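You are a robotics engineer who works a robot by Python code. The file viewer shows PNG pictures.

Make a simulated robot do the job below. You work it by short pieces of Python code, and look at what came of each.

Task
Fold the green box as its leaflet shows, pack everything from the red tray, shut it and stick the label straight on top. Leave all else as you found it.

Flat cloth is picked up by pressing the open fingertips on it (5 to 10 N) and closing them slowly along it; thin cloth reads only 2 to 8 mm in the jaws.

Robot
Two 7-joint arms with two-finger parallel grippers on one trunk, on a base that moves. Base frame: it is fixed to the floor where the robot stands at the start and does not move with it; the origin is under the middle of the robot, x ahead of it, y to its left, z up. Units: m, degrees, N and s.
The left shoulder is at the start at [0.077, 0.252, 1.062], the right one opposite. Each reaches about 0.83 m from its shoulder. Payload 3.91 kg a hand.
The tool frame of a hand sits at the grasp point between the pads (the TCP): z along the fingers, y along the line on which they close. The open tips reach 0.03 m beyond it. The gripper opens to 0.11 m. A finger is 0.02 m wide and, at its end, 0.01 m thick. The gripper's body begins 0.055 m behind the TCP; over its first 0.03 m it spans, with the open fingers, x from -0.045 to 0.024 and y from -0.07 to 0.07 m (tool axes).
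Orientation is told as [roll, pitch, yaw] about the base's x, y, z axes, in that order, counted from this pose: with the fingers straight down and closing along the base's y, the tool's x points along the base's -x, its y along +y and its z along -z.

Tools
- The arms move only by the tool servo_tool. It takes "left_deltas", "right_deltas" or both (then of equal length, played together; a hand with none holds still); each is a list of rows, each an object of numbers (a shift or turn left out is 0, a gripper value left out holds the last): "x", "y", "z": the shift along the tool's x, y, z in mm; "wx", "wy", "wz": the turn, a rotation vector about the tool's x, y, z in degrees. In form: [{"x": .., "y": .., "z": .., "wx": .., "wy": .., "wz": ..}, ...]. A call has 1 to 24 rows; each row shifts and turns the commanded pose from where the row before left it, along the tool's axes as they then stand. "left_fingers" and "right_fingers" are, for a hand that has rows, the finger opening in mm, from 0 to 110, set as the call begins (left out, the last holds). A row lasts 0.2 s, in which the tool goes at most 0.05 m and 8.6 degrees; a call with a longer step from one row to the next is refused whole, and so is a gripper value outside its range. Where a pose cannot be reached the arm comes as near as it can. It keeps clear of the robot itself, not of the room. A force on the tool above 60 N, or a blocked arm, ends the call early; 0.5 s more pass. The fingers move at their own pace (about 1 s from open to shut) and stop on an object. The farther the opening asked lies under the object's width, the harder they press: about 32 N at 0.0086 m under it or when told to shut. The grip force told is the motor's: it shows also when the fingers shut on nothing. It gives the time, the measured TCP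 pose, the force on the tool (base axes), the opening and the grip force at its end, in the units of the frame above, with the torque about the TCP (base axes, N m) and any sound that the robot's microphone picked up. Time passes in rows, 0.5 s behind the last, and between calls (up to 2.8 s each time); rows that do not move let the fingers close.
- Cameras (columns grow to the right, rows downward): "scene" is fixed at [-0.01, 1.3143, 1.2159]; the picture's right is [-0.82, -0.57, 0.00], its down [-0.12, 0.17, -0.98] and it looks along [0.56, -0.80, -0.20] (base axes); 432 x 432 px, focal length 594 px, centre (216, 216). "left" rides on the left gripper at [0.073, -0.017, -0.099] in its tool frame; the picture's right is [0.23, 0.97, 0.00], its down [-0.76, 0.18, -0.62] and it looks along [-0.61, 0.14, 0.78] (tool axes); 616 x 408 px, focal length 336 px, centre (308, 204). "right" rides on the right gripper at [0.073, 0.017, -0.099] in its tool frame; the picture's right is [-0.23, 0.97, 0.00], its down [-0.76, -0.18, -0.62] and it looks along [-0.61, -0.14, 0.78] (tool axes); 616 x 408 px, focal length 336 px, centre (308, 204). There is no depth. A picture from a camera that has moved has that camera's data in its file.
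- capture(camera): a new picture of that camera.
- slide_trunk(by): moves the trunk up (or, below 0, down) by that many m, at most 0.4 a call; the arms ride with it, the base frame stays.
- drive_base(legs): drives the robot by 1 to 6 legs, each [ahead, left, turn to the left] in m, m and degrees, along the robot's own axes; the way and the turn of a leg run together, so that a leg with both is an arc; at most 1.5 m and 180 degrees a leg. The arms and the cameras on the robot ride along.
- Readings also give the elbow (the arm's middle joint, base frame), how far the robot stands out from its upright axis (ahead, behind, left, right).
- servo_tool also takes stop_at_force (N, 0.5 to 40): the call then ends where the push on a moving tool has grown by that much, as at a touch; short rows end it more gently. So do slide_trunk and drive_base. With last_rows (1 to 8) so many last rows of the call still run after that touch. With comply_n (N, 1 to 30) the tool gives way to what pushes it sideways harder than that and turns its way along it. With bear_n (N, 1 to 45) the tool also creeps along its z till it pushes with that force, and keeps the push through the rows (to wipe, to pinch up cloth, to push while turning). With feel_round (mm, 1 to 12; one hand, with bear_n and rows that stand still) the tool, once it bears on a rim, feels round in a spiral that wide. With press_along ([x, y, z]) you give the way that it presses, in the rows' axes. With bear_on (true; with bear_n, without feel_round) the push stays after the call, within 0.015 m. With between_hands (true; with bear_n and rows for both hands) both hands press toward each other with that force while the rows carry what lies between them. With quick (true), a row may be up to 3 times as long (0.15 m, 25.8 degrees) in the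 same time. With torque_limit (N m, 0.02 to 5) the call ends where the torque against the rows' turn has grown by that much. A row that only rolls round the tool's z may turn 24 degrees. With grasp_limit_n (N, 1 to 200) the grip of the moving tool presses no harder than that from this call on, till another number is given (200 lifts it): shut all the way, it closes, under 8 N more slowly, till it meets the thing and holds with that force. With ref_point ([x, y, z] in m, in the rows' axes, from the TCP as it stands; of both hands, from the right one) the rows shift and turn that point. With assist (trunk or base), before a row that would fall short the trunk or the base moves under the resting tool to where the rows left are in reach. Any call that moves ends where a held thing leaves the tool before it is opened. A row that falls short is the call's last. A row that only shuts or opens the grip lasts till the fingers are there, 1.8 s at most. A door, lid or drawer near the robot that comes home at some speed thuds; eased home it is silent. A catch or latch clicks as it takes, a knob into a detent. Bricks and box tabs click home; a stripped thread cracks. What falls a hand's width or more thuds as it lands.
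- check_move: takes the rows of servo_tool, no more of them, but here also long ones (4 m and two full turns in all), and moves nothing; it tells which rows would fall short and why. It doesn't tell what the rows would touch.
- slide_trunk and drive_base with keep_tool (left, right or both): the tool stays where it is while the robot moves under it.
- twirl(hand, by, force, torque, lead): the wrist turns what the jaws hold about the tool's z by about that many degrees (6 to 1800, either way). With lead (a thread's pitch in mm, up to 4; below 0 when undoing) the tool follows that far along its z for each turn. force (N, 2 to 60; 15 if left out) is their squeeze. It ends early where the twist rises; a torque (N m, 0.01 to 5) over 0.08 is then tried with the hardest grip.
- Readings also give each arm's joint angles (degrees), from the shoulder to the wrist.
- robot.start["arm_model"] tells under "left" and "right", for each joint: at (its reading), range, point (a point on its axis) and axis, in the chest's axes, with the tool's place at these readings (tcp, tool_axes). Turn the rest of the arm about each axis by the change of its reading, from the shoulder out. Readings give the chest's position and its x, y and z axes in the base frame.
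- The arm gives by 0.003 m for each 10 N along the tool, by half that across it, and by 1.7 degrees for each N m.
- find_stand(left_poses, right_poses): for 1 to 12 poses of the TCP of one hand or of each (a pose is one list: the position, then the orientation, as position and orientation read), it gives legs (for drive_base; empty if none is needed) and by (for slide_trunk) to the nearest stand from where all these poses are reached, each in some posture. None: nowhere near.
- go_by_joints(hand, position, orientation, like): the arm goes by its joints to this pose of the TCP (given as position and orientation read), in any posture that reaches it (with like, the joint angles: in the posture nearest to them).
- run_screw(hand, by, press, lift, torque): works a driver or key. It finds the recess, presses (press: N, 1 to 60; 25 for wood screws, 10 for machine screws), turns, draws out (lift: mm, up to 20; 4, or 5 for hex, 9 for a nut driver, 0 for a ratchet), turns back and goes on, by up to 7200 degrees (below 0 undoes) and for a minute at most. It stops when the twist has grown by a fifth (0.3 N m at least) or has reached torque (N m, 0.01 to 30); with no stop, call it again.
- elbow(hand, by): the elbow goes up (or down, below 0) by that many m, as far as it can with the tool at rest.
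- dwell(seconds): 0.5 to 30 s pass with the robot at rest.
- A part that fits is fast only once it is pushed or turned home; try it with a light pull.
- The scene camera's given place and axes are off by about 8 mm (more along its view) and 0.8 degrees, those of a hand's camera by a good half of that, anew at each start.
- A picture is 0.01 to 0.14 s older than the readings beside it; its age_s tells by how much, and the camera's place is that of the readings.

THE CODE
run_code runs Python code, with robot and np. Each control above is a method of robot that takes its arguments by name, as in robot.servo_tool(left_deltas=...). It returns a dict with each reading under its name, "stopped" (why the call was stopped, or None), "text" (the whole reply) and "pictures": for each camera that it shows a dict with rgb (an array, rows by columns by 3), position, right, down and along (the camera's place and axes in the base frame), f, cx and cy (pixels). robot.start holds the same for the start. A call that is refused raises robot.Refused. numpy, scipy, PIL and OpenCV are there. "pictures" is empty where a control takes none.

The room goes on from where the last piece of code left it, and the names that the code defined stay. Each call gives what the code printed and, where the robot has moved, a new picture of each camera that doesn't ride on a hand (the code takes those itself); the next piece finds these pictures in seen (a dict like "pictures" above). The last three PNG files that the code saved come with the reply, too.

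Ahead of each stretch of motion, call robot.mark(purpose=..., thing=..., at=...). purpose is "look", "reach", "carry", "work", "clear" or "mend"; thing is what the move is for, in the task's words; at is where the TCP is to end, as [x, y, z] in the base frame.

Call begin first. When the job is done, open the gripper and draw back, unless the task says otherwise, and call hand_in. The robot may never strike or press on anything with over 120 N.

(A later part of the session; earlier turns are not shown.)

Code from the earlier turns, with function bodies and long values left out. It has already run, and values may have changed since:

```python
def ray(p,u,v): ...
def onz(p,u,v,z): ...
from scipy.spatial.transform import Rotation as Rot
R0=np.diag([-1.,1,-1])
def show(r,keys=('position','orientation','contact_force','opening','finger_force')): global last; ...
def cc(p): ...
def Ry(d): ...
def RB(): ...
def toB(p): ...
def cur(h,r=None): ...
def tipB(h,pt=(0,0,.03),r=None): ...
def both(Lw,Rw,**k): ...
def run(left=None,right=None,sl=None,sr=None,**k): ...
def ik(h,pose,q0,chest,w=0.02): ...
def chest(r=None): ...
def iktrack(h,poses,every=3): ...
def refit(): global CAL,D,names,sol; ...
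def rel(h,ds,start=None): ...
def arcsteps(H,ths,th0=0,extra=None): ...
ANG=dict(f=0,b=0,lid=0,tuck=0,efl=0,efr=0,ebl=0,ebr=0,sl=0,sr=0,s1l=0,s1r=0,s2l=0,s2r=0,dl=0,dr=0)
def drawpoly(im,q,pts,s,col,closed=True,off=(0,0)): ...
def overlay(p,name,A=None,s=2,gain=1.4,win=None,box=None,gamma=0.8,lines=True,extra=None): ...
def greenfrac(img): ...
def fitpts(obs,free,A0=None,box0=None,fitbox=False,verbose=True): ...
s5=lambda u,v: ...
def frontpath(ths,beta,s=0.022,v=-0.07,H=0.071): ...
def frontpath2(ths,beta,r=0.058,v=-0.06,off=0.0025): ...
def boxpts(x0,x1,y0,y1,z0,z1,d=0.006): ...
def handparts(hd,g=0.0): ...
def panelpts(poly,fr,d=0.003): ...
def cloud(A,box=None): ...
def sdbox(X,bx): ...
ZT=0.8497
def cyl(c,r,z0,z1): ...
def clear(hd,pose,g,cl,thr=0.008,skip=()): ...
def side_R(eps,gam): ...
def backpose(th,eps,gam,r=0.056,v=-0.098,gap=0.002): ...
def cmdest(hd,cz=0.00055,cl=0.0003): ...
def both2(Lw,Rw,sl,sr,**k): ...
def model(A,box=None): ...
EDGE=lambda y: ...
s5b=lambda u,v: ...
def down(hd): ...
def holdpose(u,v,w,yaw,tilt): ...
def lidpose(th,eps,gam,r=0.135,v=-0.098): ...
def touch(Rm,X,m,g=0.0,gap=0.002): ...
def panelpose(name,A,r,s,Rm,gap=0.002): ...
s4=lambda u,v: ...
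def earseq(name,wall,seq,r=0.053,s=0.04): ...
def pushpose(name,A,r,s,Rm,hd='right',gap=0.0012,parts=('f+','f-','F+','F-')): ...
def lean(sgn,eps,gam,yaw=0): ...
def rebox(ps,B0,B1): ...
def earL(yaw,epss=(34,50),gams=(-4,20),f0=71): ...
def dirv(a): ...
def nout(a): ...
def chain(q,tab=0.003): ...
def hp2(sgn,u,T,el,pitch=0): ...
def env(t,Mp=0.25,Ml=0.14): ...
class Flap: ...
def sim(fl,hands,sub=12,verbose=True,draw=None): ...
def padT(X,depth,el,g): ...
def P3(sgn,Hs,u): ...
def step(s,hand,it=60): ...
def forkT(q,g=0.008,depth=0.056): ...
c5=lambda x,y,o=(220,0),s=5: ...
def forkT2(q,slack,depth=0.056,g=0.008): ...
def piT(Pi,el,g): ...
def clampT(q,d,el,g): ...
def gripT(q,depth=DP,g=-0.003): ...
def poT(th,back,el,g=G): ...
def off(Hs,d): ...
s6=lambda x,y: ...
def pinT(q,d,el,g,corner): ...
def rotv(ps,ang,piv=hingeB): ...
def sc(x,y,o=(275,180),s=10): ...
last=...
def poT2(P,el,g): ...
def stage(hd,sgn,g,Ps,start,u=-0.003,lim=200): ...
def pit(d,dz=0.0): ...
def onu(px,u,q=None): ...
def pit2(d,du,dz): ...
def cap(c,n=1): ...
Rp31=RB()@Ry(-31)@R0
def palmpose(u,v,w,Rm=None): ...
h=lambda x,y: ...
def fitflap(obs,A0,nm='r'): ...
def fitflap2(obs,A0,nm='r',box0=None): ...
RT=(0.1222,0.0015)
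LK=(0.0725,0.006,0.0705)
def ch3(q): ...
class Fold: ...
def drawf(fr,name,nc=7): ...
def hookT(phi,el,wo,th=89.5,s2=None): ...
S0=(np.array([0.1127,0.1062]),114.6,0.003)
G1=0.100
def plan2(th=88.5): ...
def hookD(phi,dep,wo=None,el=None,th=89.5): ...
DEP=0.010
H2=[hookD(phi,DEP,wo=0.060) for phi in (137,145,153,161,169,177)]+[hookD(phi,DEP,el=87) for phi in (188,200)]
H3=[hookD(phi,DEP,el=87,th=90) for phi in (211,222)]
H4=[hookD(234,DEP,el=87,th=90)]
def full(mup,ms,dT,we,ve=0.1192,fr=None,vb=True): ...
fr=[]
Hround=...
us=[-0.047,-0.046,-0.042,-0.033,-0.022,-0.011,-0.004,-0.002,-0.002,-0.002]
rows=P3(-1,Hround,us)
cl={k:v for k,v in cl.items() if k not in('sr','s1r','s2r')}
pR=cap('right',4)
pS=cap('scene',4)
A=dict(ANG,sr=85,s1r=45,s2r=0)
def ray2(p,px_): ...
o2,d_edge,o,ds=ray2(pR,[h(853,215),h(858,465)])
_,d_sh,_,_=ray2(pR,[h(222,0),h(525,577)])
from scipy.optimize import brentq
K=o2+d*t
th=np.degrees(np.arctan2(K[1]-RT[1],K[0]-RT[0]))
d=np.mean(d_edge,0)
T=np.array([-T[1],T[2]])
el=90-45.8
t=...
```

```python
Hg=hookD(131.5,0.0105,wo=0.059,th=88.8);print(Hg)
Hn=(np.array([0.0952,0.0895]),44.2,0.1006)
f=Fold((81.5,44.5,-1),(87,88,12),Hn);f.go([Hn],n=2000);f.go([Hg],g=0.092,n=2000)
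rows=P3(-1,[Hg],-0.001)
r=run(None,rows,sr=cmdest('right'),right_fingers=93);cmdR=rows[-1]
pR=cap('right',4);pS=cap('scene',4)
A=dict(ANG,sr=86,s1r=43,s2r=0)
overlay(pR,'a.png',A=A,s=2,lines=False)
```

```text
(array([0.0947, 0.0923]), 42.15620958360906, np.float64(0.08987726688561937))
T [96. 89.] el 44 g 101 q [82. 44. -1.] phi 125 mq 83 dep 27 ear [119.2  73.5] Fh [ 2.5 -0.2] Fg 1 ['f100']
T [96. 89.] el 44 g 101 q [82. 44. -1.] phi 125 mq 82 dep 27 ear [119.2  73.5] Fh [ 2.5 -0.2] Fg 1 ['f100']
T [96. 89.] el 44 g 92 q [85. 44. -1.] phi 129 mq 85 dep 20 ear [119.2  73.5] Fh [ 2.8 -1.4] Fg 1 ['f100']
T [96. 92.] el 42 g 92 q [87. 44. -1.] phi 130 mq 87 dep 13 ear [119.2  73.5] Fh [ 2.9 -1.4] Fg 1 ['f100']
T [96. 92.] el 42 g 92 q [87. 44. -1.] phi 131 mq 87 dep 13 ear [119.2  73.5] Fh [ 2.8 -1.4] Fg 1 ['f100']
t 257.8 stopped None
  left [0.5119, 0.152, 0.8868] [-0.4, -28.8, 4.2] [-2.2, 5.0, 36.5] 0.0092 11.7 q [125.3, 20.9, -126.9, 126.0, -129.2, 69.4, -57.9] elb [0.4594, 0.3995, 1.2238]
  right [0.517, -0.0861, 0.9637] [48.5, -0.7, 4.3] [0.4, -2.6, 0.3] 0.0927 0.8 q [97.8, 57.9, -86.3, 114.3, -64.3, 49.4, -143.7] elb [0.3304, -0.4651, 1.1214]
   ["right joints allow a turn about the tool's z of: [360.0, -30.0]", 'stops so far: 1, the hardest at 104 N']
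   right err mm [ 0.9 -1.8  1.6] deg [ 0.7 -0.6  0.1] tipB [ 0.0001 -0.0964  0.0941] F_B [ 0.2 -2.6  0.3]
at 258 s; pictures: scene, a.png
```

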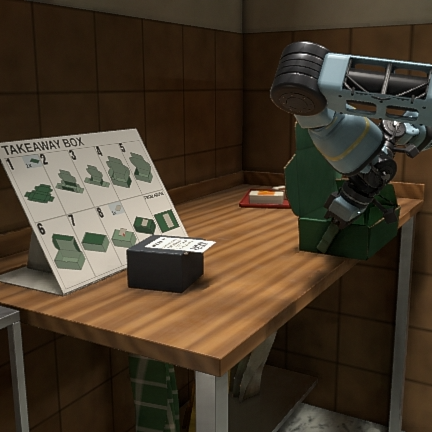

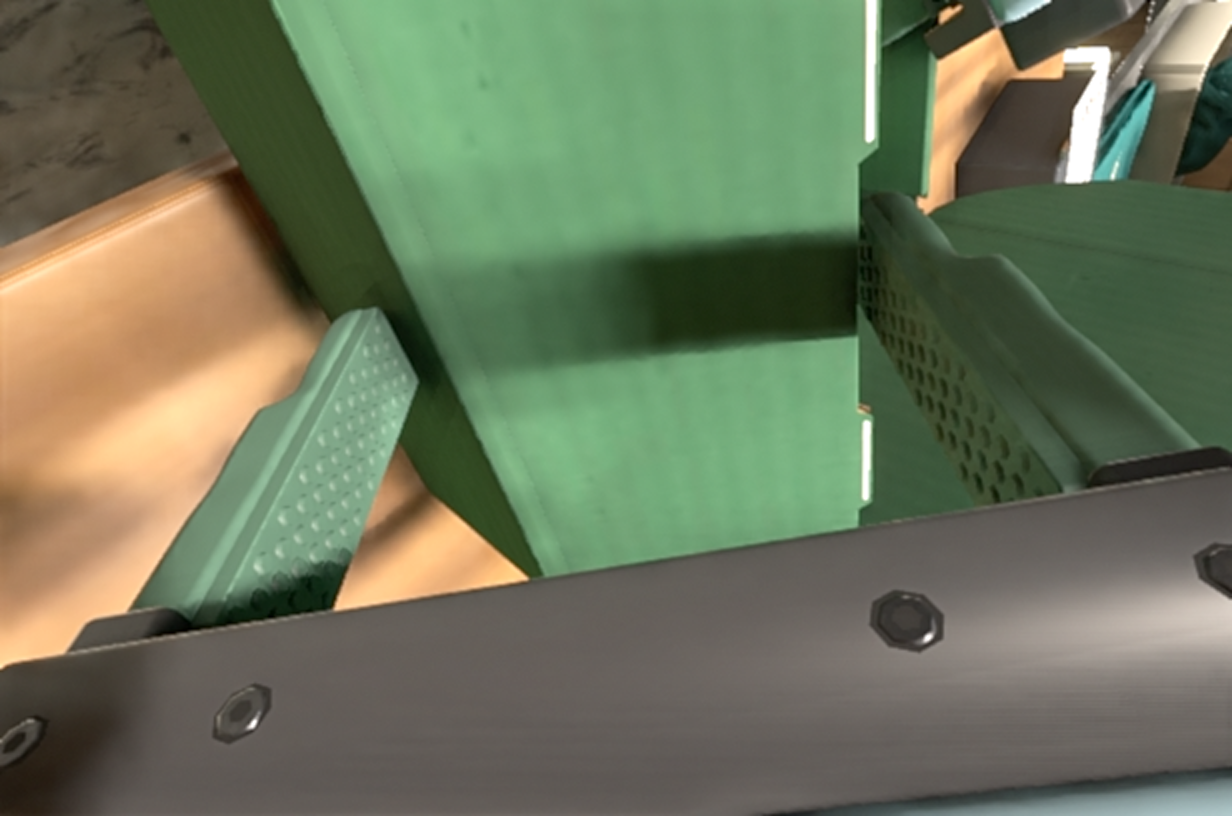

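```python
def handT(hd='right'):
    p,Rm=cur(hd);T=tipB(hd);a=-(RB().T@Rm[:,2]);s=-1 if hd=='right' else 1
    return np.array([s*T[1],T[2]]),np.degrees(np.arctan2(a[2],s*a[1]))
o2,d_edge,o,ds=ray2(pR,[h(860,163),h(859,406)])
_,d_sh,_,_=ray2(pR,[h(273,0),h(545,575)])
d=np.mean(d_sh,0);t=brentq(lambda t:np.linalg.norm(o2+d*t-RT)-LK[0],0.05,0.16);K=o2+d*t;th=np.degrees(np.arctan2(K[1]-RT[1],K[0]-RT[0]));print('shoulder',K,th)
d=np.mean(d_edge,0);T,el=handT();print(T,el)
for t in (0.1,0.104,0.108,0.112,0.116):
    X=o2+d*t;us_=[o[0]+x[0]*t/np.hypot(x[1],x[2]) for x in ds]
    print(t,np.round(X,4),'len %.4f'%np.linalg.norm(X-K),'phi %.0f'%np.degrees(np.arctan2(*(X-K)[::-1])),'u',np.round(us_,4),'dep %.4f lat %.4f'%((X-T)@dirv(el),(X-T)@nout(el)))
print('outer tip',T+0.0927/2*nout(el))
```

```text
shoulder [0.1262 0.0739] 86.81222637262357
[0.0964 0.0941] 41.497364387921586
0.1 [0.0854 0.1402] len 0.0778 phi 122 u [-0.0274  0.0184] dep 0.0223 lat -0.0417
0.104 [0.0818 0.1385] len 0.0784 phi 125 u [-0.0258  0.0218] dep 0.0185 lat -0.0428
0.108 [0.0782 0.1367] len 0.0791 phi 127 u [-0.0242  0.0253] dep 0.0146 lat -0.0439
0.112 [0.0746 0.135 ] len 0.0800 phi 130 u [-0.0226  0.0287] dep 0.0108 lat -0.0451
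0.116 [0.071  0.1333] len 0.0811 phi 133 u [-0.021   0.0322] dep 0.0070 lat -0.0462
outer tip [0.1271 0.0594]
at 258 s; pictures: none, as the robot has not moved
```

```python
DEP=0.0115
H2=[hookD(phi,DEP,wo=0.0595,th=89) for phi in (137,145,153,161,169,177)]+[hookD(186,DEP,el=87,th=89)]
print([(np.round(T,4).tolist(),round(el,1),round(g,4)) for T,el,g in H2])
s0=cmdest('right');rows=[s0,s0]+P3(-1,H2,-0.001)
robot.mark(purpose='work',thing='right inner wall of the green box: roll it over the ears',at=[float(x) for x in rows[-1][0]])
r=run(None,rows,sr=s0,right_fingers=68,grasp_limit_n=12);cmdR=rows[-1]
pR=cap('right',4);pS=cap('scene',4);print(handT(),r['right_ft_torque'])
A=dict(ANG,sr=89,s1r=88,s2r=6)
overlay(pR,'a.png',A=A,s=2,lines=False);overlay(pS,'b.png',A=A,s=5,win=(270,130,432,280),lines=False)
```

```text
[([0.0919, 0.0892], 47.8, np.float64(0.0886)), ([0.089, 0.0846], 54.8, np.float64(0.0873)), ([0.0868, 0.0797], 62.0, np.float64(0.0859)), ([0.0853, 0.0744], 69.2, np.float64(0.0842)), ([0.0846, 0.069], 76.6, np.float64(0.0825)), ([0.0846, 0.0636], 84.2, np.float64(0.0806)), ([0.0849, 0.0535], 87, np.float64(0.0794))]
t 260.5 stopped None
  left [0.512, 0.1517, 0.8868] [-0.2, -28.6, 4.1] [-0.9, 2.8, 36.6] 0.0092 12.7 q [125.8, 20.9, -126.7, 126.2, -128.9, 69.7, -58.1] elb [0.4572, 0.4028, 1.2235]
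  right [0.5117, -0.0532, 0.9353] [2.9, -0.1, 3.9] [1.7, -2.0, 4.1] 0.0788 8.9 q [117.5, 32.5, -103.2, 113.3, -90.4, 75.9, -103.9] elb [0.4343, -0.3556, 1.1842]
   ["right joints allow a turn about the tool's z of: [270.0, -60.0]", 'stops so far: 1, the hardest at 104 N']
   right err mm [-2.   0.9  2.1] deg [-0.1 -0.1 -0.3] tipB [-0.0029 -0.0841  0.0556] F_B [ 1.5 -2.1  4.1]
(array([0.0841, 0.0556]), np.float64(87.10054841076364)) [-0.21, 0.03, 0.14]
at 261 s; pictures: scene, a.png, b.png
```

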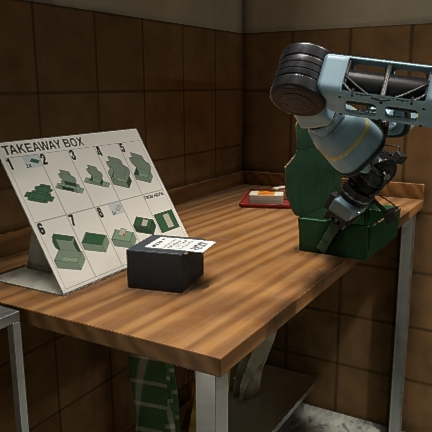

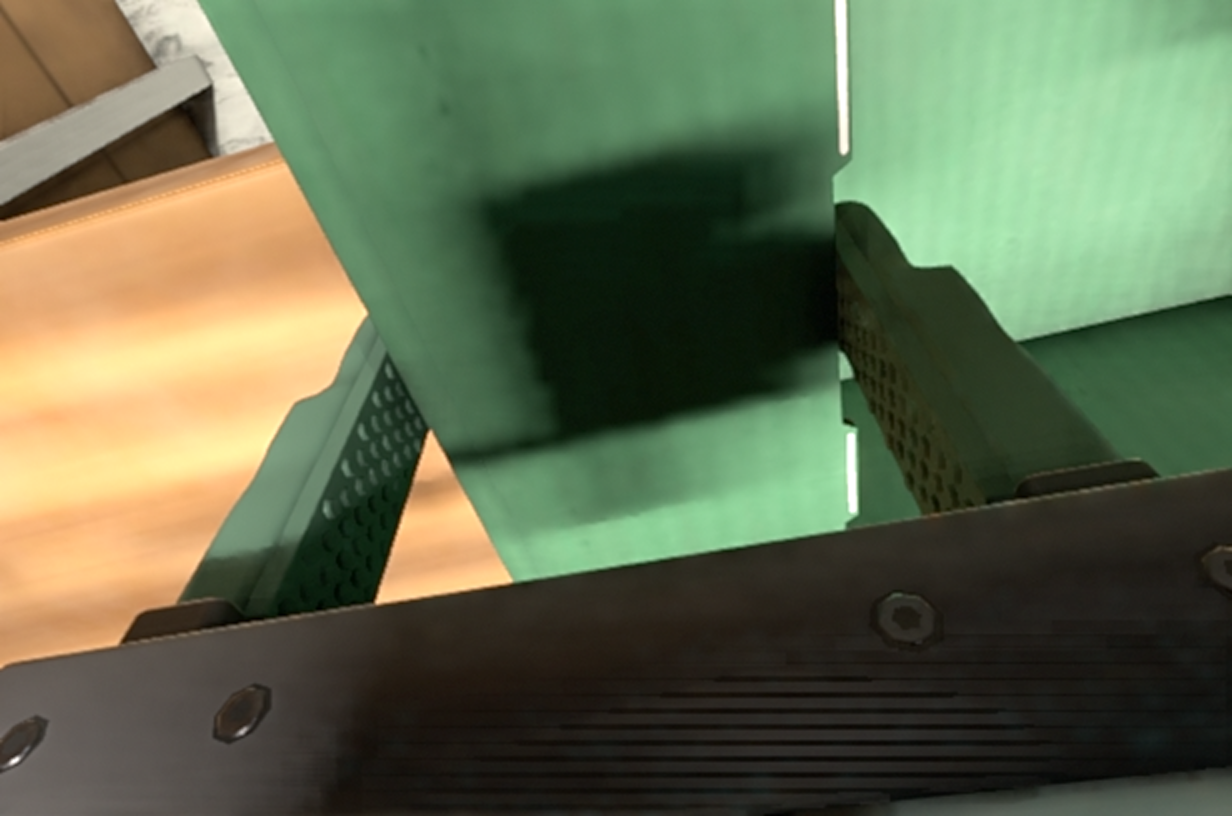

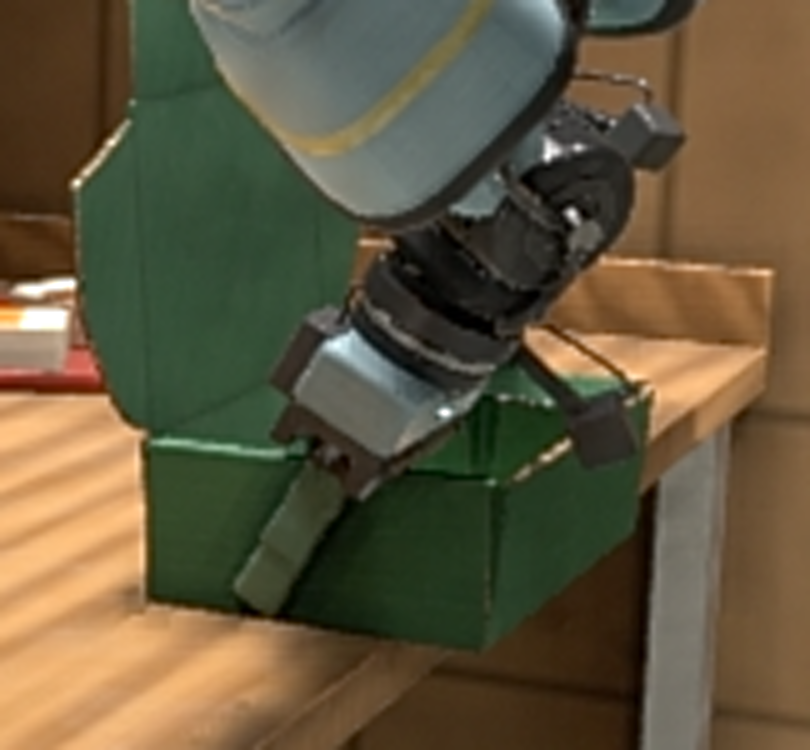

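```python
def edge_state(p,a,b,sh=None):
    o2,d_edge,o,ds=ray2(p,[a,b]);d=np.mean(d_edge,0);T,el=handT()
    k=[x[0]/np.hypot(x[1],x[2]) for x in ds];t=0.0495/(k[1]-k[0]);X=o2+d*t
    print('edge',np.round(X,4),'u mid %.4f'%(o[0]+t*np.mean(k)),'dep %.4f lat %.4f'%((X-T)@dirv(el),(X-T)@nout(el)),'g/2',last['right_opening']/2)
    g=last['right_opening'];t2=(-g/2-(o2-T)@nout(el))/(d@nout(el));X2=o2+d*t2;print('on pad',np.round(X2,4),'dep %.4f'%((X2-T)@dirv(el)))
    if sh:
        _,d_sh,_,_=ray2(p,sh);d=np.mean(d_sh,0);t=(0.0745-o2[1])/d[1];print('shoulder',o2+d*t,'outer pad',T+g/2*nout(el))
    return X
X=edge_state(pR,h(834,176),h(842,418),[h(199,0),h(513,580)])
```

```text
edge [0.0462 0.0742] u mid 0.0009 dep 0.0166 lat -0.0388 g/2 0.0394
on pad [0.0455 0.0716] dep 0.0140
shoulder [0.1239 0.0745] outer pad [0.1235 0.0536]
at 261 s; pictures: none, as the robot has not moved
```

```python
DEP=0.013
H3=[hookD(phi,DEP,el=87,th=89.7) for phi in (192,200,208,215,221,226)]
print([(np.round(T,4).tolist(),round(el,1),round(g,4)) for T,el,g in H3])
rows=P3(-1,H3,-0.001)
robot.mark(purpose='work',thing='right inner wall of the green box: fold it down inside',at=[float(x) for x in rows[-1][0]])
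r=run(None,rows,sr=cmdR,right_fingers=52,grasp_limit_n=12);cmdR=rows[-1]
pR=cap('right',4);pS=cap('scene',4);print(handT(),r['right_ft_torque'])
overlay(pR,'a.png',A=A,s=2,lines=False);overlay(pS,'b.png',A=A,s=5,win=(270,130,432,280),lines=False)
```

```text
[([0.0847, 0.0442], 87, np.float64(0.0786)), ([0.086, 0.0341], 87, np.float64(0.0757)), ([0.0881, 0.0245], 87, np.float64(0.0715)), ([0.0904, 0.0166], 87, np.float64(0.0668)), ([0.0928, 0.0104], 87, np.float64(0.0619)), ([0.095, 0.0057], 87, np.float64(0.0574))]
t 262.3 stopped None
  left [0.512, 0.1516, 0.8867] [-0.6, -28.7, 3.9] [-1.3, 1.3, 38.4] 0.0092 12.0 q [125.8, 21.2, -126.7, 126.4, -129.3, 69.3, -58.2] elb [0.4542, 0.4003, 1.2221]
  right [0.513, -0.06, 0.885] [3.6, 0.2, 4.2] [1.3, 8.9, -3.6] 0.0657 4.2 q [112.1, 33.2, -105.9, 112.1, -96.0, 71.7, -104.9] elb [0.434, -0.3592, 1.1587]
   ["right joints allow a turn about the tool's z of: [280.0, -60.0]", 'stops so far: 1, the hardest at 104 N']
   right err mm [-1.2  4.1 -0.3] deg [0.6 0.2 0. ] tipB [-0.0023 -0.0906  0.0054] F_B [ 1.9  8.8 -3.6]
(array([0.0906, 0.0054]), np.float64(86.3999939668163)) [-0.1, -0.01, -0.12]
at 263 s; pictures: scene, a.png, b.png
```

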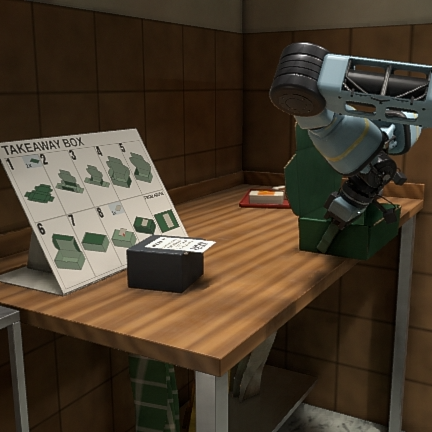

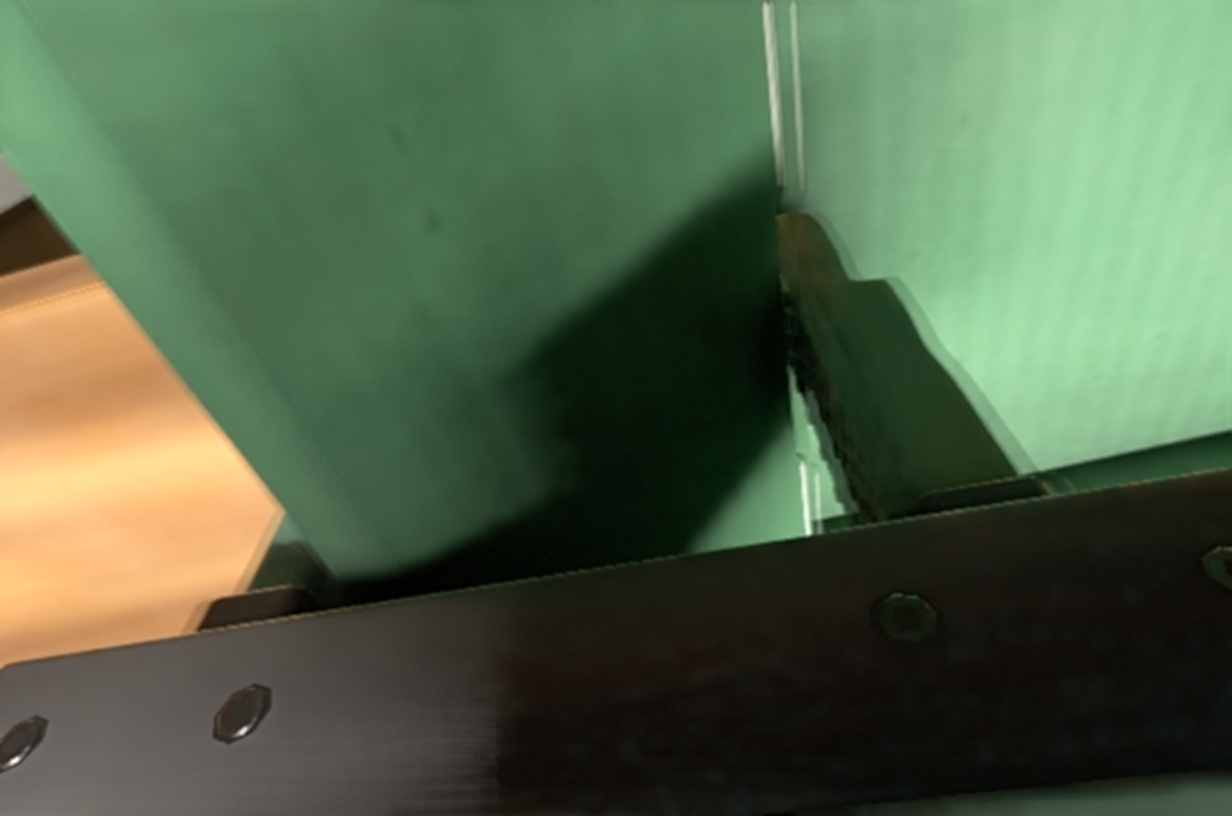

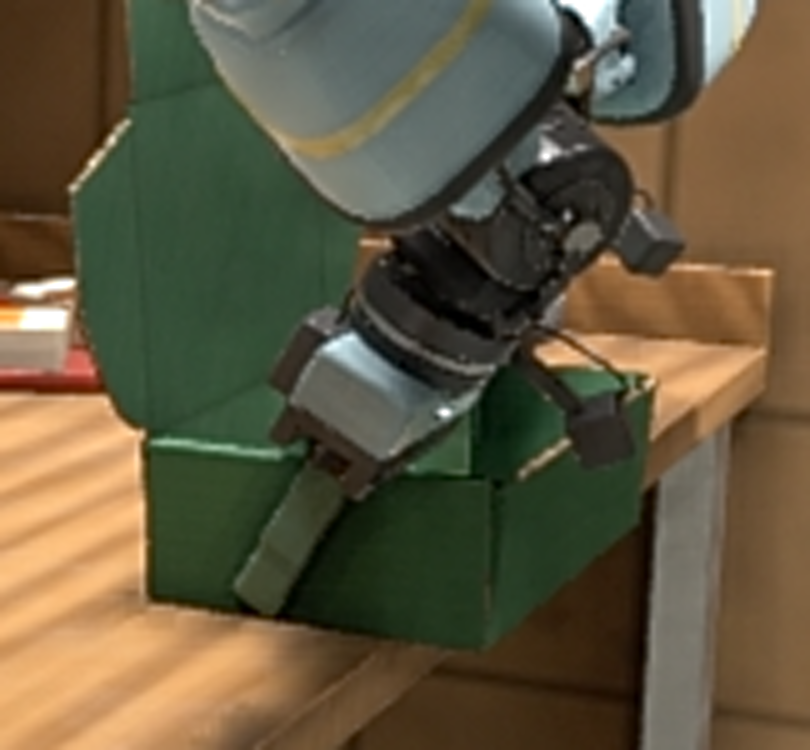

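```python
r=robot.dwell(seconds=0.5);show(r);print(handT(),r['right_ft_torque'],RB().T@r['right_contact_force'])
pR=cap('right',4)
overlay(pR,'a.png',A=A,s=2,lines=False,gain=1.8,gamma=0.6)
```

```text
t 263.6 stopped None
  left [0.512, 0.1516, 0.8867] [-0.7, -28.7, 4.1] [-1.5, 0.8, 39.0] 0.0092 11.3 q [125.8, 21.3, -126.7, 126.5, -129.4, 69.3, -58.1] elb [0.4542, 0.4003, 1.2221]
  right [0.513, -0.063, 0.8855] [3.3, 0.2, 4.0] [0.5, 2.2, -0.5] 0.0553 3.3 q [112.1, 33.4, -105.9, 111.9, -96.1, 72.0, -104.9] elb [0.4311, -0.3586, 1.1557]
   ['stops so far: 1, the hardest at 104 N']
(array([0.0938, 0.0058]), np.float64(86.69931911801)) [-0.14, -0.03, -0.09] [ 0.6596  2.1575 -0.5   ]
at 264 s; pictures: scene, a.png
```

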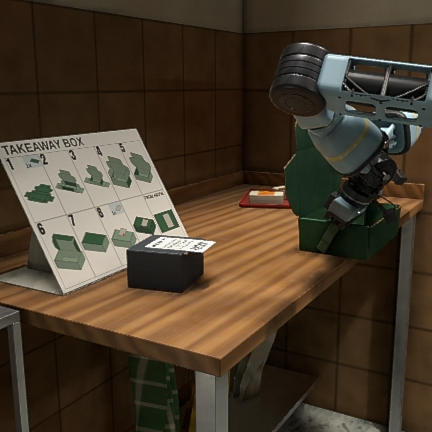

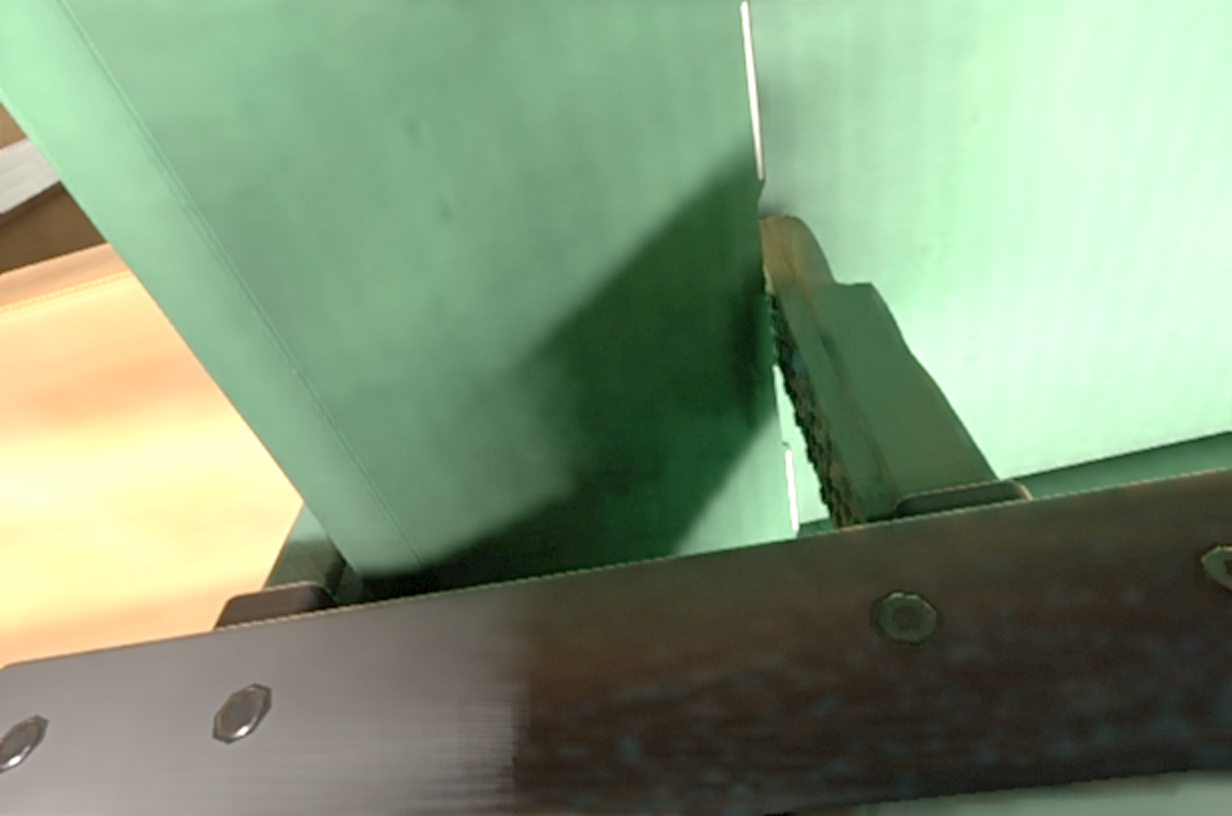

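```python
robot.mark(purpose='work',thing='right inner wall of the green box: press it out against the ears',at=[float(x) for x in hp2(-1,-0.001,(0.1195,0.01),89)[0]])
r,cmdR=stage('right',-1,0.040,[((0.1245,0.006),88)],cmdR,u=-0.001,lim=200)
print(handT())
if r['stopped'] is None and r['right_opening']<0.044:
    r,cmdR=stage('right',-1,0.026,[((0.1245,0.008),89)],cmdR,u=-0.001,lim=200);print(handT())
pR=cap('right',4)
overlay(pR,'a.png',A=A,s=2,lines=False,gain=1.8,gamma=0.6)
```

```text
t 264.2 stopped None
  left [0.5121, 0.1517, 0.8867] [-0.8, -28.7, 4.2] [-0.7, 1.6, 37.6] 0.0092 12.0 q [125.7, 21.3, -126.7, 126.4, -129.3, 69.2, -58.1] elb [0.4552, 0.4029, 1.2215]
  right [0.5134, -0.0708, 0.8862] [2.2, 0.2, 3.9] [0.5, 2.8, -1.1] 0.04 1.4 q [112.5, 34.3, -106.2, 112.5, -96.2, 72.8, -105.2] elb [0.4318, -0.3631, 1.1585]
   ["right joints allow a turn about the tool's z of: [280.0, -60.0]", 'stops so far: 1, the hardest at 104 N']
   right err mm [-1.6  2.3 -0.2] deg [ 0.2  0.2 -0.3] tipB [-0.0027 -0.1022  0.0065] F_B [ 0.7  2.8 -1.1]
[0.04, -0.02, -0.04]
(array([0.1022, 0.0065]), np.float64(87.79898604624772))
t 264.9 stopped None
  left [0.5121, 0.1517, 0.8866] [-0.9, -28.7, 4.2] [-1.9, 1.3, 37.8] 0.0092 12.2 q [125.7, 21.3, -126.7, 126.5, -129.4, 69.2, -58.1] elb [0.4552, 0.4029, 1.2215]
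  right [0.5139, -0.0773, 0.8893] [1.3, 0.2, 3.9] [-0.7, 2.5, -0.9] 0.0265 1.4 q [113.0, 34.7, -106.3, 112.8, -96.1, 73.7, -105.4] elb [0.4287, -0.3642, 1.1623]
   ["right joints allow a turn about the tool's z of: [280.0, -60.0]", 'stops so far: 1, the hardest at 104 N']
   right err mm [-1.5  2.2  1.4] deg [ 0.3  0.2 -0.3] tipB [-0.0026 -0.1091  0.0096] F_B [-0.5  2.5 -0.9]
[0.05, 0.03, -0.02]
(array([0.1091, 0.0096]), np.float64(88.6989785871188))
at 265 s; pictures: scene, a.png
```

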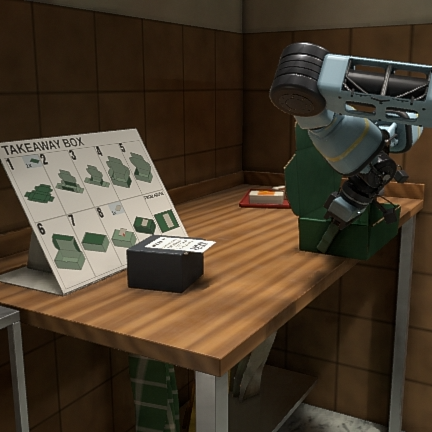

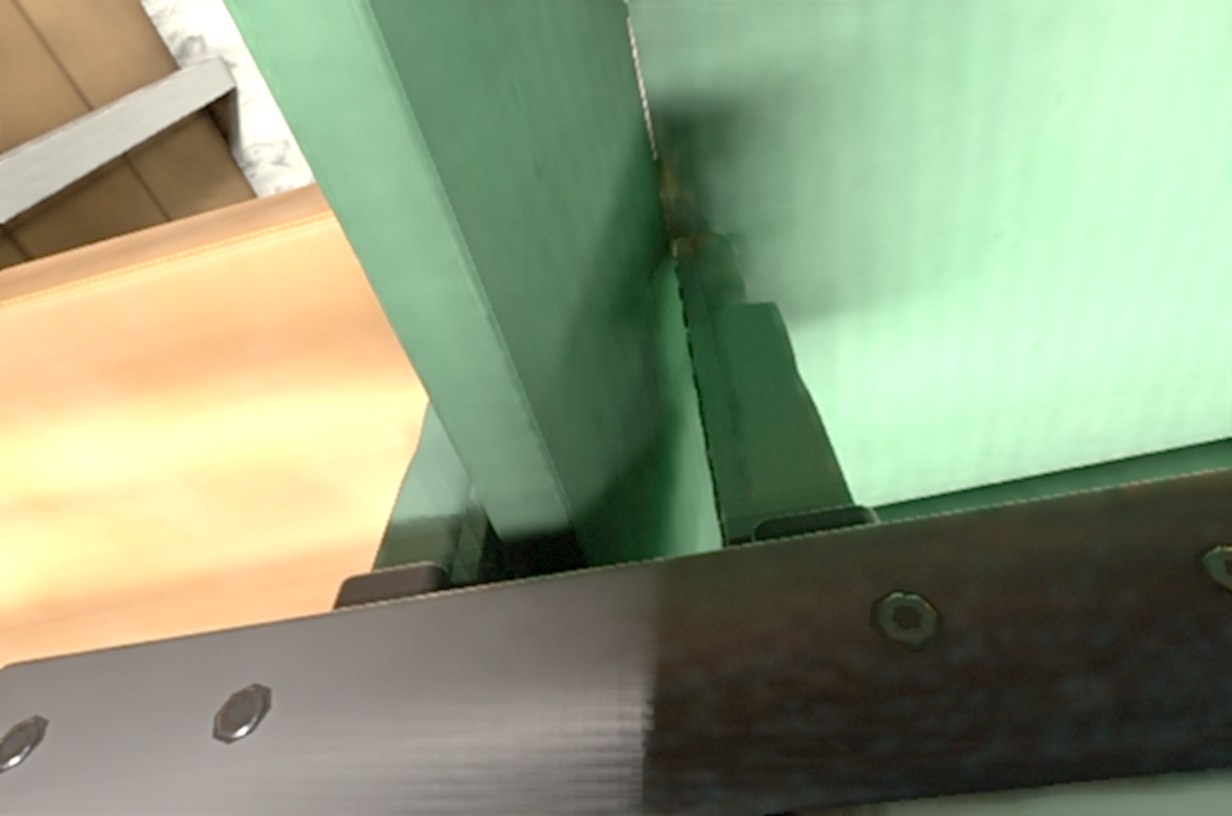

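```python
rows=P3(-1,[(np.array([0.1195,0.009]),90,0)]*2,-0.001)
r=run(None,rows,sr=cmdR,right_fingers=6,grasp_limit_n=200);cmdR=rows[-1]
print(r['text']);print(handT())
pR=cap('right',4);pS=cap('scene',4)
overlay(pR,'a.png',A=A,s=2,lines=False,gain=1.8,gamma=0.6);overlay(pS,'b.png',A=A,s=5,win=(270,130,432,280),lines=False)
```

```text
t 265.4 stopped None
  left [0.5129, 0.1507, 0.8873] [-0.7, -28.7, 4.0] [-1.1, -2.3, 38.1] 0.0092 11.6 q [125.8, 21.1, -126.7, 126.4, -129.2, 69.3, -58.1] elb [0.4583, 0.4031, 1.2219]
  right [0.513, -0.0851, 0.8856] [-0.1, 0.3, 4.0] [-0.1, 5.4, -0.4] 0.0096 8.2 q [113.2, 35.0, -106.9, 112.8, -96.4, 74.7, -105.7] elb [0.4252, -0.3662, 1.1619]
   ["right joints allow a turn about the tool's z of: [280.0, -60.0]", 'stops so far: 1, the hardest at 104 N']
   right err mm [-3.   2.  -3.1] deg [-0.1  0.3 -0.2] tipB [-0.0042 -0.1176  0.0059] F_B [ 0.3  5.4 -0.4]
time: 265.4
left_position: [0.5129, 0.1507, 0.8873]
left_orientation: [-0.7, -28.7, 4.0]
left_contact_force: [-1.1, -2.3, 38.1]
left_still pressing with: 38
left_ft_torque: [-0.1, 1.7, -0.13]
left_opening: 0.0092
left_finger_force: 11.6
left_joint angles: [125.8, 21.1, -126.7, 126.4, -129.2, 69.3, -58.1]
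left_elbow: [0.4583, 0.4031, 1.2219]
right_position: [0.513, -0.0851, 0.8856]
right_orientation: [-0.1, 0.3, 4.0]
right_contact_force: [-0.1, 5.4, -0.4]
right_ft_torque: [-0.44, -0.08, -0.06]
right_opening: 0.0096
right_finger_force: 8.2
right_joint angles: [113.2, 35.0, -106.9, 112.8, -96.4, 74.7, -105.7]
right_elbow: [0.4252, -0.3662, 1.1619]
right joints allow a turn about the tool's z of: [280.0, -60.0]
trunk travel left (down, up): [-0.433, 0.081]
robot x, y, heading: [0.0878, 0.0523, -0.5]
stands out: [0.475, 0.28, 0.422, 0.49]
chest position: [0.1206, 0.0545, 1.1801]
chest axes: [[0.9193, -0.0047, -0.3936], [0.0051, 1.0, 0.0001], [0.3936, -0.0021, 0.9193]]
stops so far: 1, the hardest at 104 N
(array([0.1176, 0.0059]), np.float64(90.09897742658401))
at 265 s; pictures: scene, a.png, b.png
```

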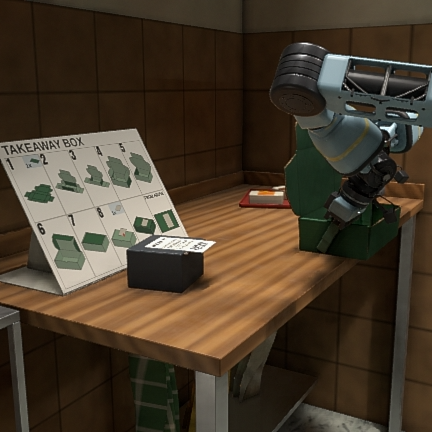

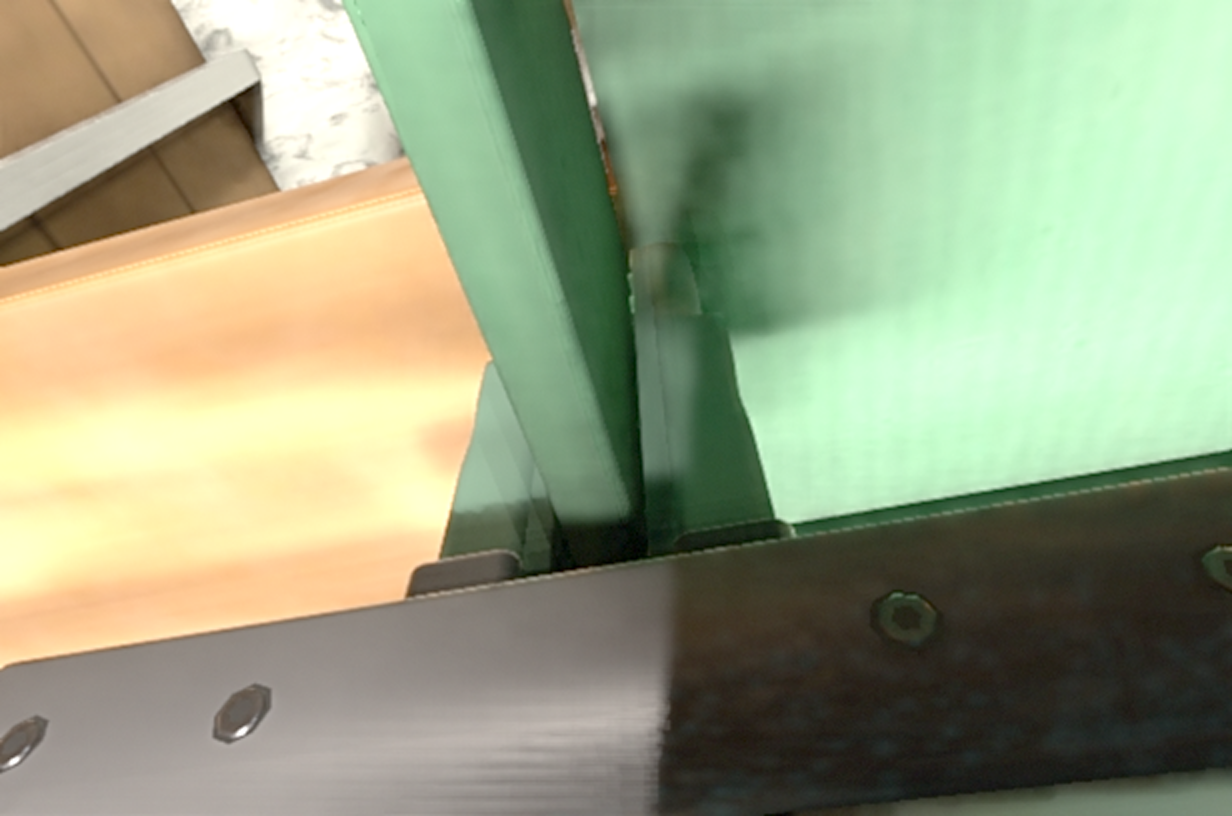

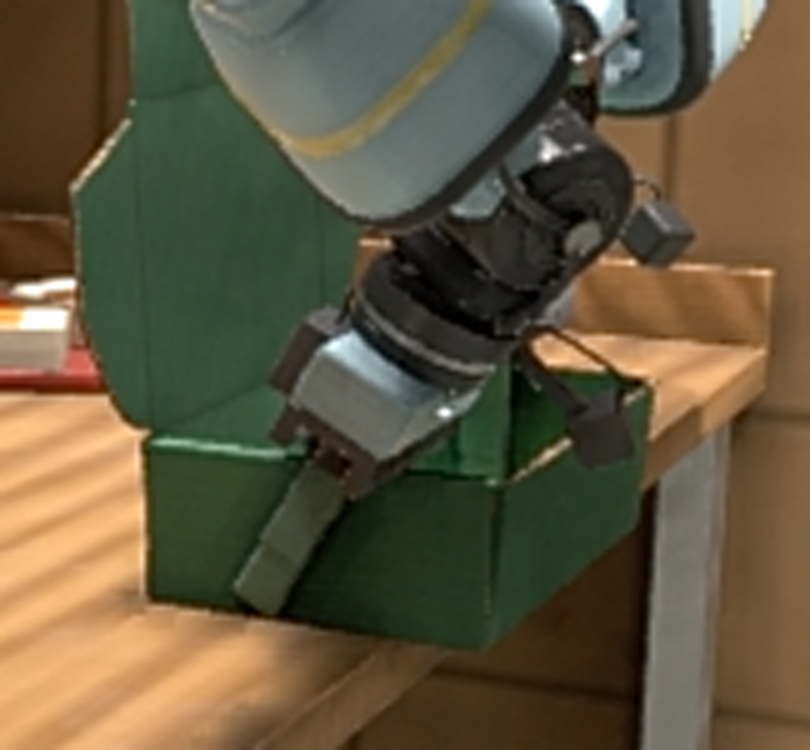

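```python
print(list(r.keys()))
pR=cap('right',8);pS=cap('scene',8)
overlay(pR,'a.png',s=8,win=(250,0,370,140),lines=False,gain=2.0,gamma=0.6)
overlay(pS,'b.png',s=10,win=(345,185,415,265),lines=False,gain=2.0,gamma=0.6)
o2,d1,_,_=ray2(pR,[h(343,0),h(552,530)]);_,d2,_,_=ray2(pR,[h(470,0),h(637,520)]);_,d3,_,_=ray2(pR,[h(567,0),h(630,235)])
print(o2,d1,d2,d3)
for d in (d1,d2):
    d=np.mean(d,0);print([np.round(o2+d*(w-o2[1])/d[1],4) for w in (0.072,0.075,0.078)])
d=np.mean(d3,0);print([np.round(o2+d*(w-o2[1])/d[1],4) for w in (0.003,0.006)])
```

```text
['stopped', 'text', 'time', 'left_position', 'left_orientation', 'left_contact_force', 'left_still pressing with', 'left_ft_torque', 'left_opening', 'left_finger_force', 'left_joint angles', 'left_elbow', 'right_position', 'right_orientation', 'right_contact_force', 'right_ft_torque', 'right_opening', 'right_finger_force', 'right_joint angles', 'right_elbow', "right joints allow a turn about the tool's z of", 'trunk travel left (down, up)', 'robot x, y, heading', 'stands out', 'chest position', 'chest axes', 'stops so far', 'pictures']
[0.1037 0.1266] [array([ 0.3404, -0.9403]), array([ 0.3685, -0.9296])] [array([ 0.2002, -0.9798]), array([ 0.2021, -0.9794])] [array([ 0.0833, -0.9965]), array([ 0.0753, -0.9972])]
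[array([0.1245, 0.072 ]), array([0.1233, 0.075 ]), array([0.1222, 0.078 ])]
[array([0.115, 0.072]), array([0.1143, 0.075 ]), array([0.1137, 0.078 ])]
[array([0.1136, 0.003 ]), array([0.1133, 0.006 ])]
at 265 s; pictures: a.png, b.png
```

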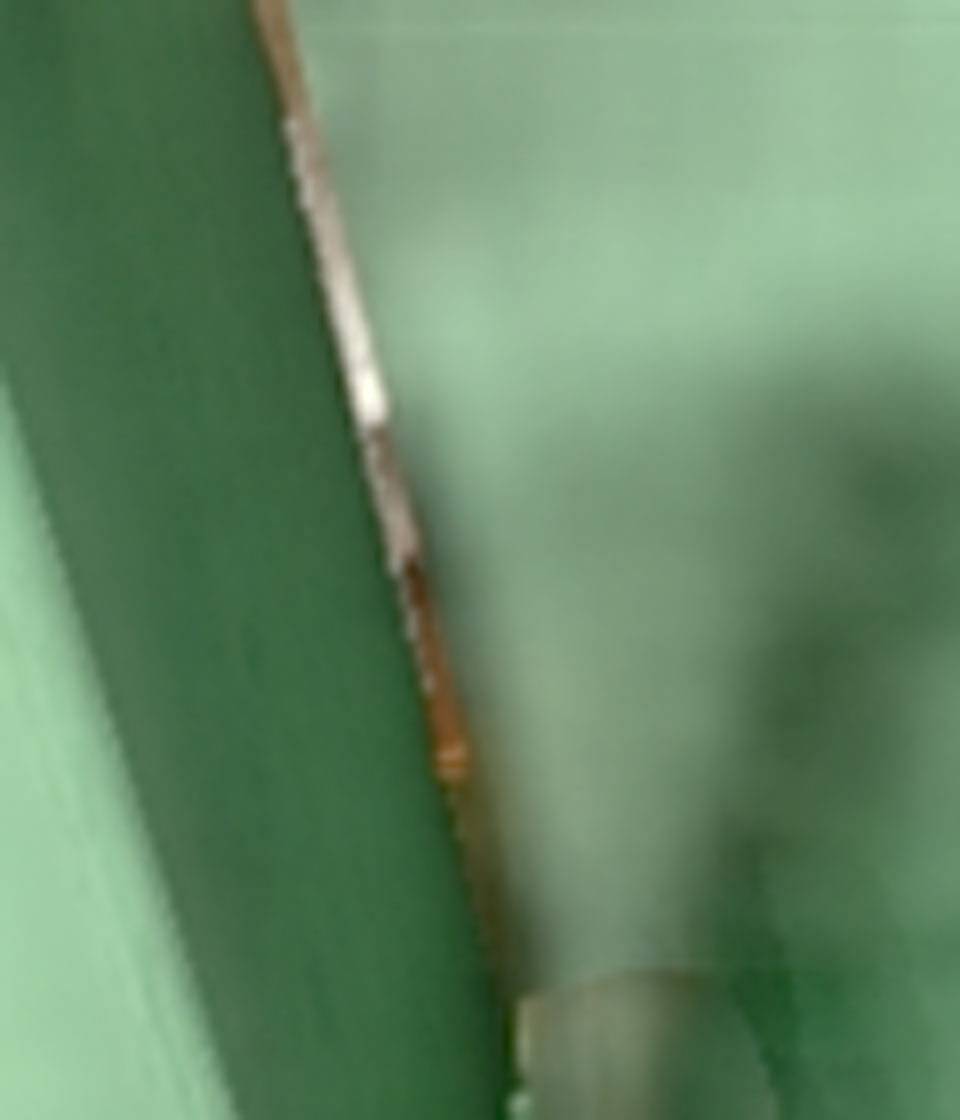

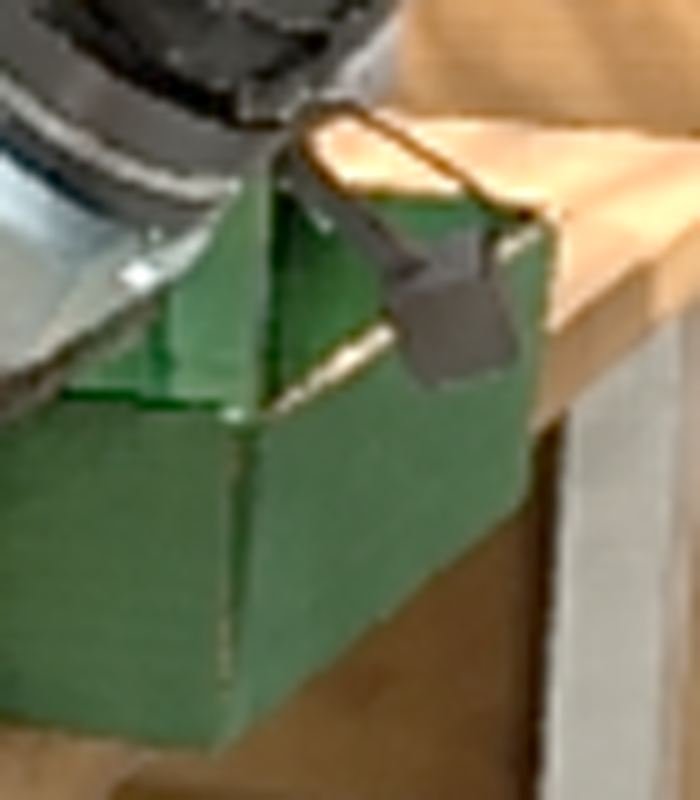

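```python
ANG.update(sr=90,s1r=82,s2r=98,efr=90,ebr=90)
def Rpitch(p): return RB()@Ry(-p)@R0
print(np.degrees(Rot.from_matrix(Rpitch(31)@Rp31.T).magnitude()))
VR=-0.1178
rows=[palmpose(u,VR,w,Rpitch(p)) for u,w,p in [(-0.029,0.092,3),(-0.031,0.090,11),(-0.033,0.086,19),(-0.035,0.082,27),(-0.036,0.080,31)]]
cl=cloud(ANG)
for ps in rows: print(np.round(toB(ps[0]+ps[1]@[0,0,.03]),4),clear('right',ps,0.014,cl,thr=0.006,skip=('sr','s1r','s2r','efr','ebr')))
iktrack('right',rows,every=2)
robot.mark(purpose='work',thing='right inner wall of the green box: press its top down',at=[float(x) for x in rows[-1][0]])
s0=cmdest('right')
r=run(None,[s0]+rows,sr=s0,right_fingers=14);cmdR=rows[-1]
pR=cap('right',4)
overlay(pR,'a.png',s=2,lines=False,gain=2.2,gamma=0.6)
```

```text
0.0
[-0.0006 -0.1178  0.0084] []
[ 0.0088 -0.1178  0.0111] []
[ 0.0174 -0.1178  0.0134] []
[ 0.025  -0.1178  0.0172] []
[ 0.0284 -0.1178  0.0195] []
0 [ 113.   36. -107.  115. -100.   74. -104.] 0.0 0.0 [ 0.42 -0.37  1.16]
2 [ 113.   38. -109.  123. -121.   73.  -92.] 0.0 0.0 [ 0.42 -0.38  1.16]
4 [ 111.   39. -111.  128. -138.   75.  -83.] 0.0 0.0 [ 0.41 -0.39  1.15]
t 268.7 stopped None
  left [0.513, 0.1507, 0.8873] [-0.5, -28.6, 4.1] [-1.3, 0.2, 37.6] 0.0092 12.5 q [125.7, 21.1, -126.6, 126.3, -129.0, 69.5, -58.0] elb [0.4568, 0.4006, 1.2272]
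  right [0.5328, -0.0845, 0.8979] [0.6, -31.1, 4.1] [-0.3, 0.0, 0.5] 0.0141 0.2 q [111.6, 38.7, -110.8, 128.2, -137.2, 74.3, -83.6] elb [0.4145, -0.3869, 1.1516]
   ["right joints allow a turn about the tool's z of: [300.0, -120.0]", 'stops so far: 1, the hardest at 104 N']
   right err mm [ 2.9 -0.6  3. ] deg [ 0.5 -0.1  0.2] tipB [ 0.0313 -0.1181  0.0225] F_B [-0.3  0.   0.5]
at 269 s; pictures: scene, a.png
```

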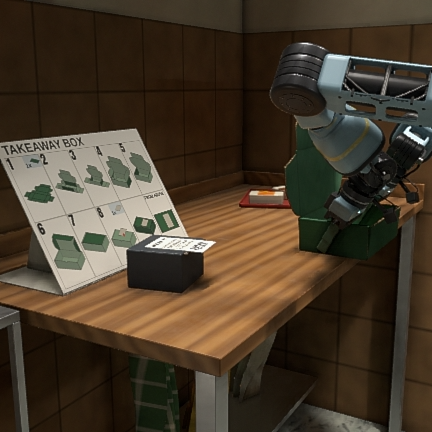

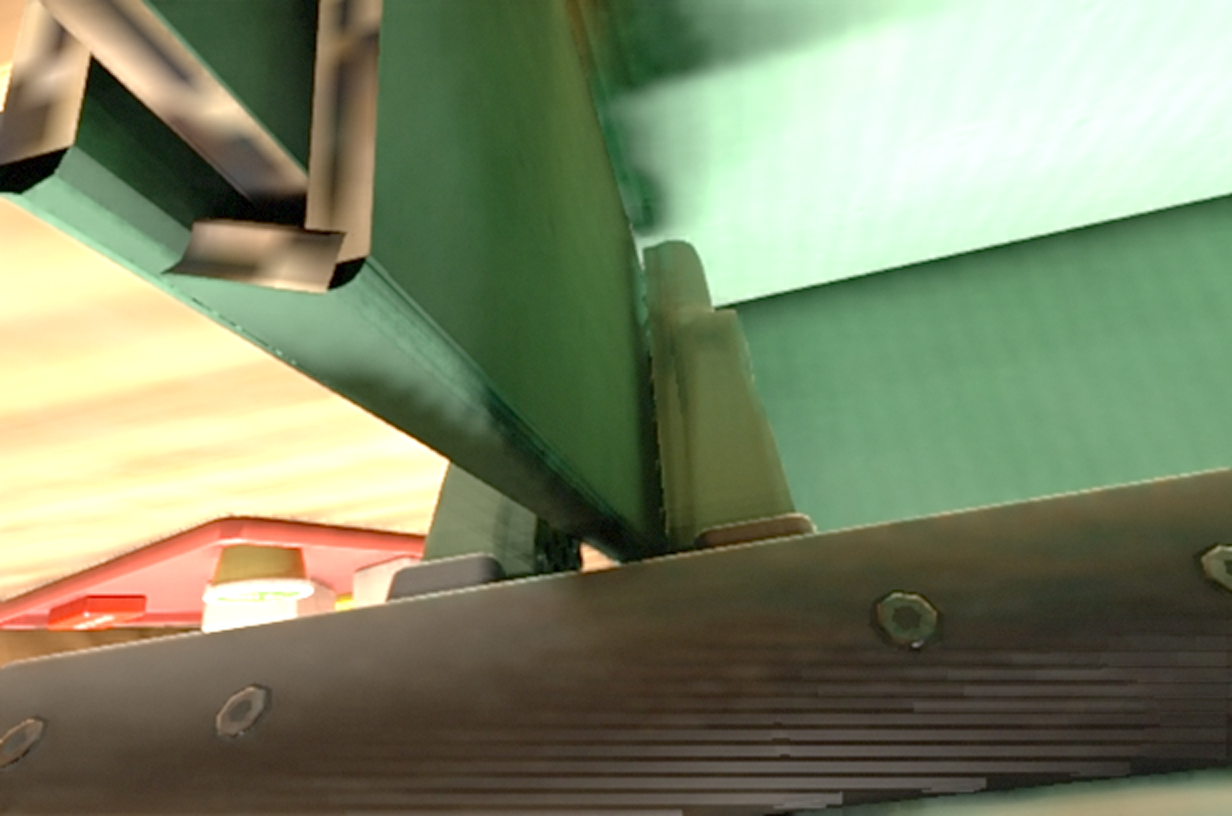

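```python
q=cc(pR);print(toB(q['position']))
for nm,px_,u in [('in L top',(320,0),-.074),('in R top',(383,0),-.074),('in L',(305,225),-.074),('in R',(370,258),-.074),('br under out',(192,220),-.074),('br under in',(345,233),-.074),('br top in',(330,290),-.074),('br top out',(165,272),-.074),('out inner',(75,145),-.0774),('out outer',(0,165),-.0774)]:
    print(nm,np.round(onu(h(*px_),u,q)*1000,1))
pL=cap('left',6);overlay(pL,'b.png',s=6,win=(350,150,500,260),lines=False,gain=4,gamma=0.6)
overlay(pR,'a.png',s=5,win=(0,0,240,180),lines=False,gain=2.2,gamma=0.7)
```

```text
[-0.0876 -0.1043  0.0896]
in L top [ -74.  -113.7   69.2]
in R top [ -74.  -111.6   70. ]
in L [ -74.  -113.9   77.6]
in R [ -74.  -112.    79.1]
br under out [ -74.  -117.5   76.4]
br under in [ -74.  -112.7   78.1]
br top in [ -74.  -113.2   79.8]
br top out [ -74.  -118.1   78. ]
out inner [ -77.4 -117.5   76.7]
out outer [ -77.4 -119.6   76.6]
at 269 s; pictures: b.png, a.png
```

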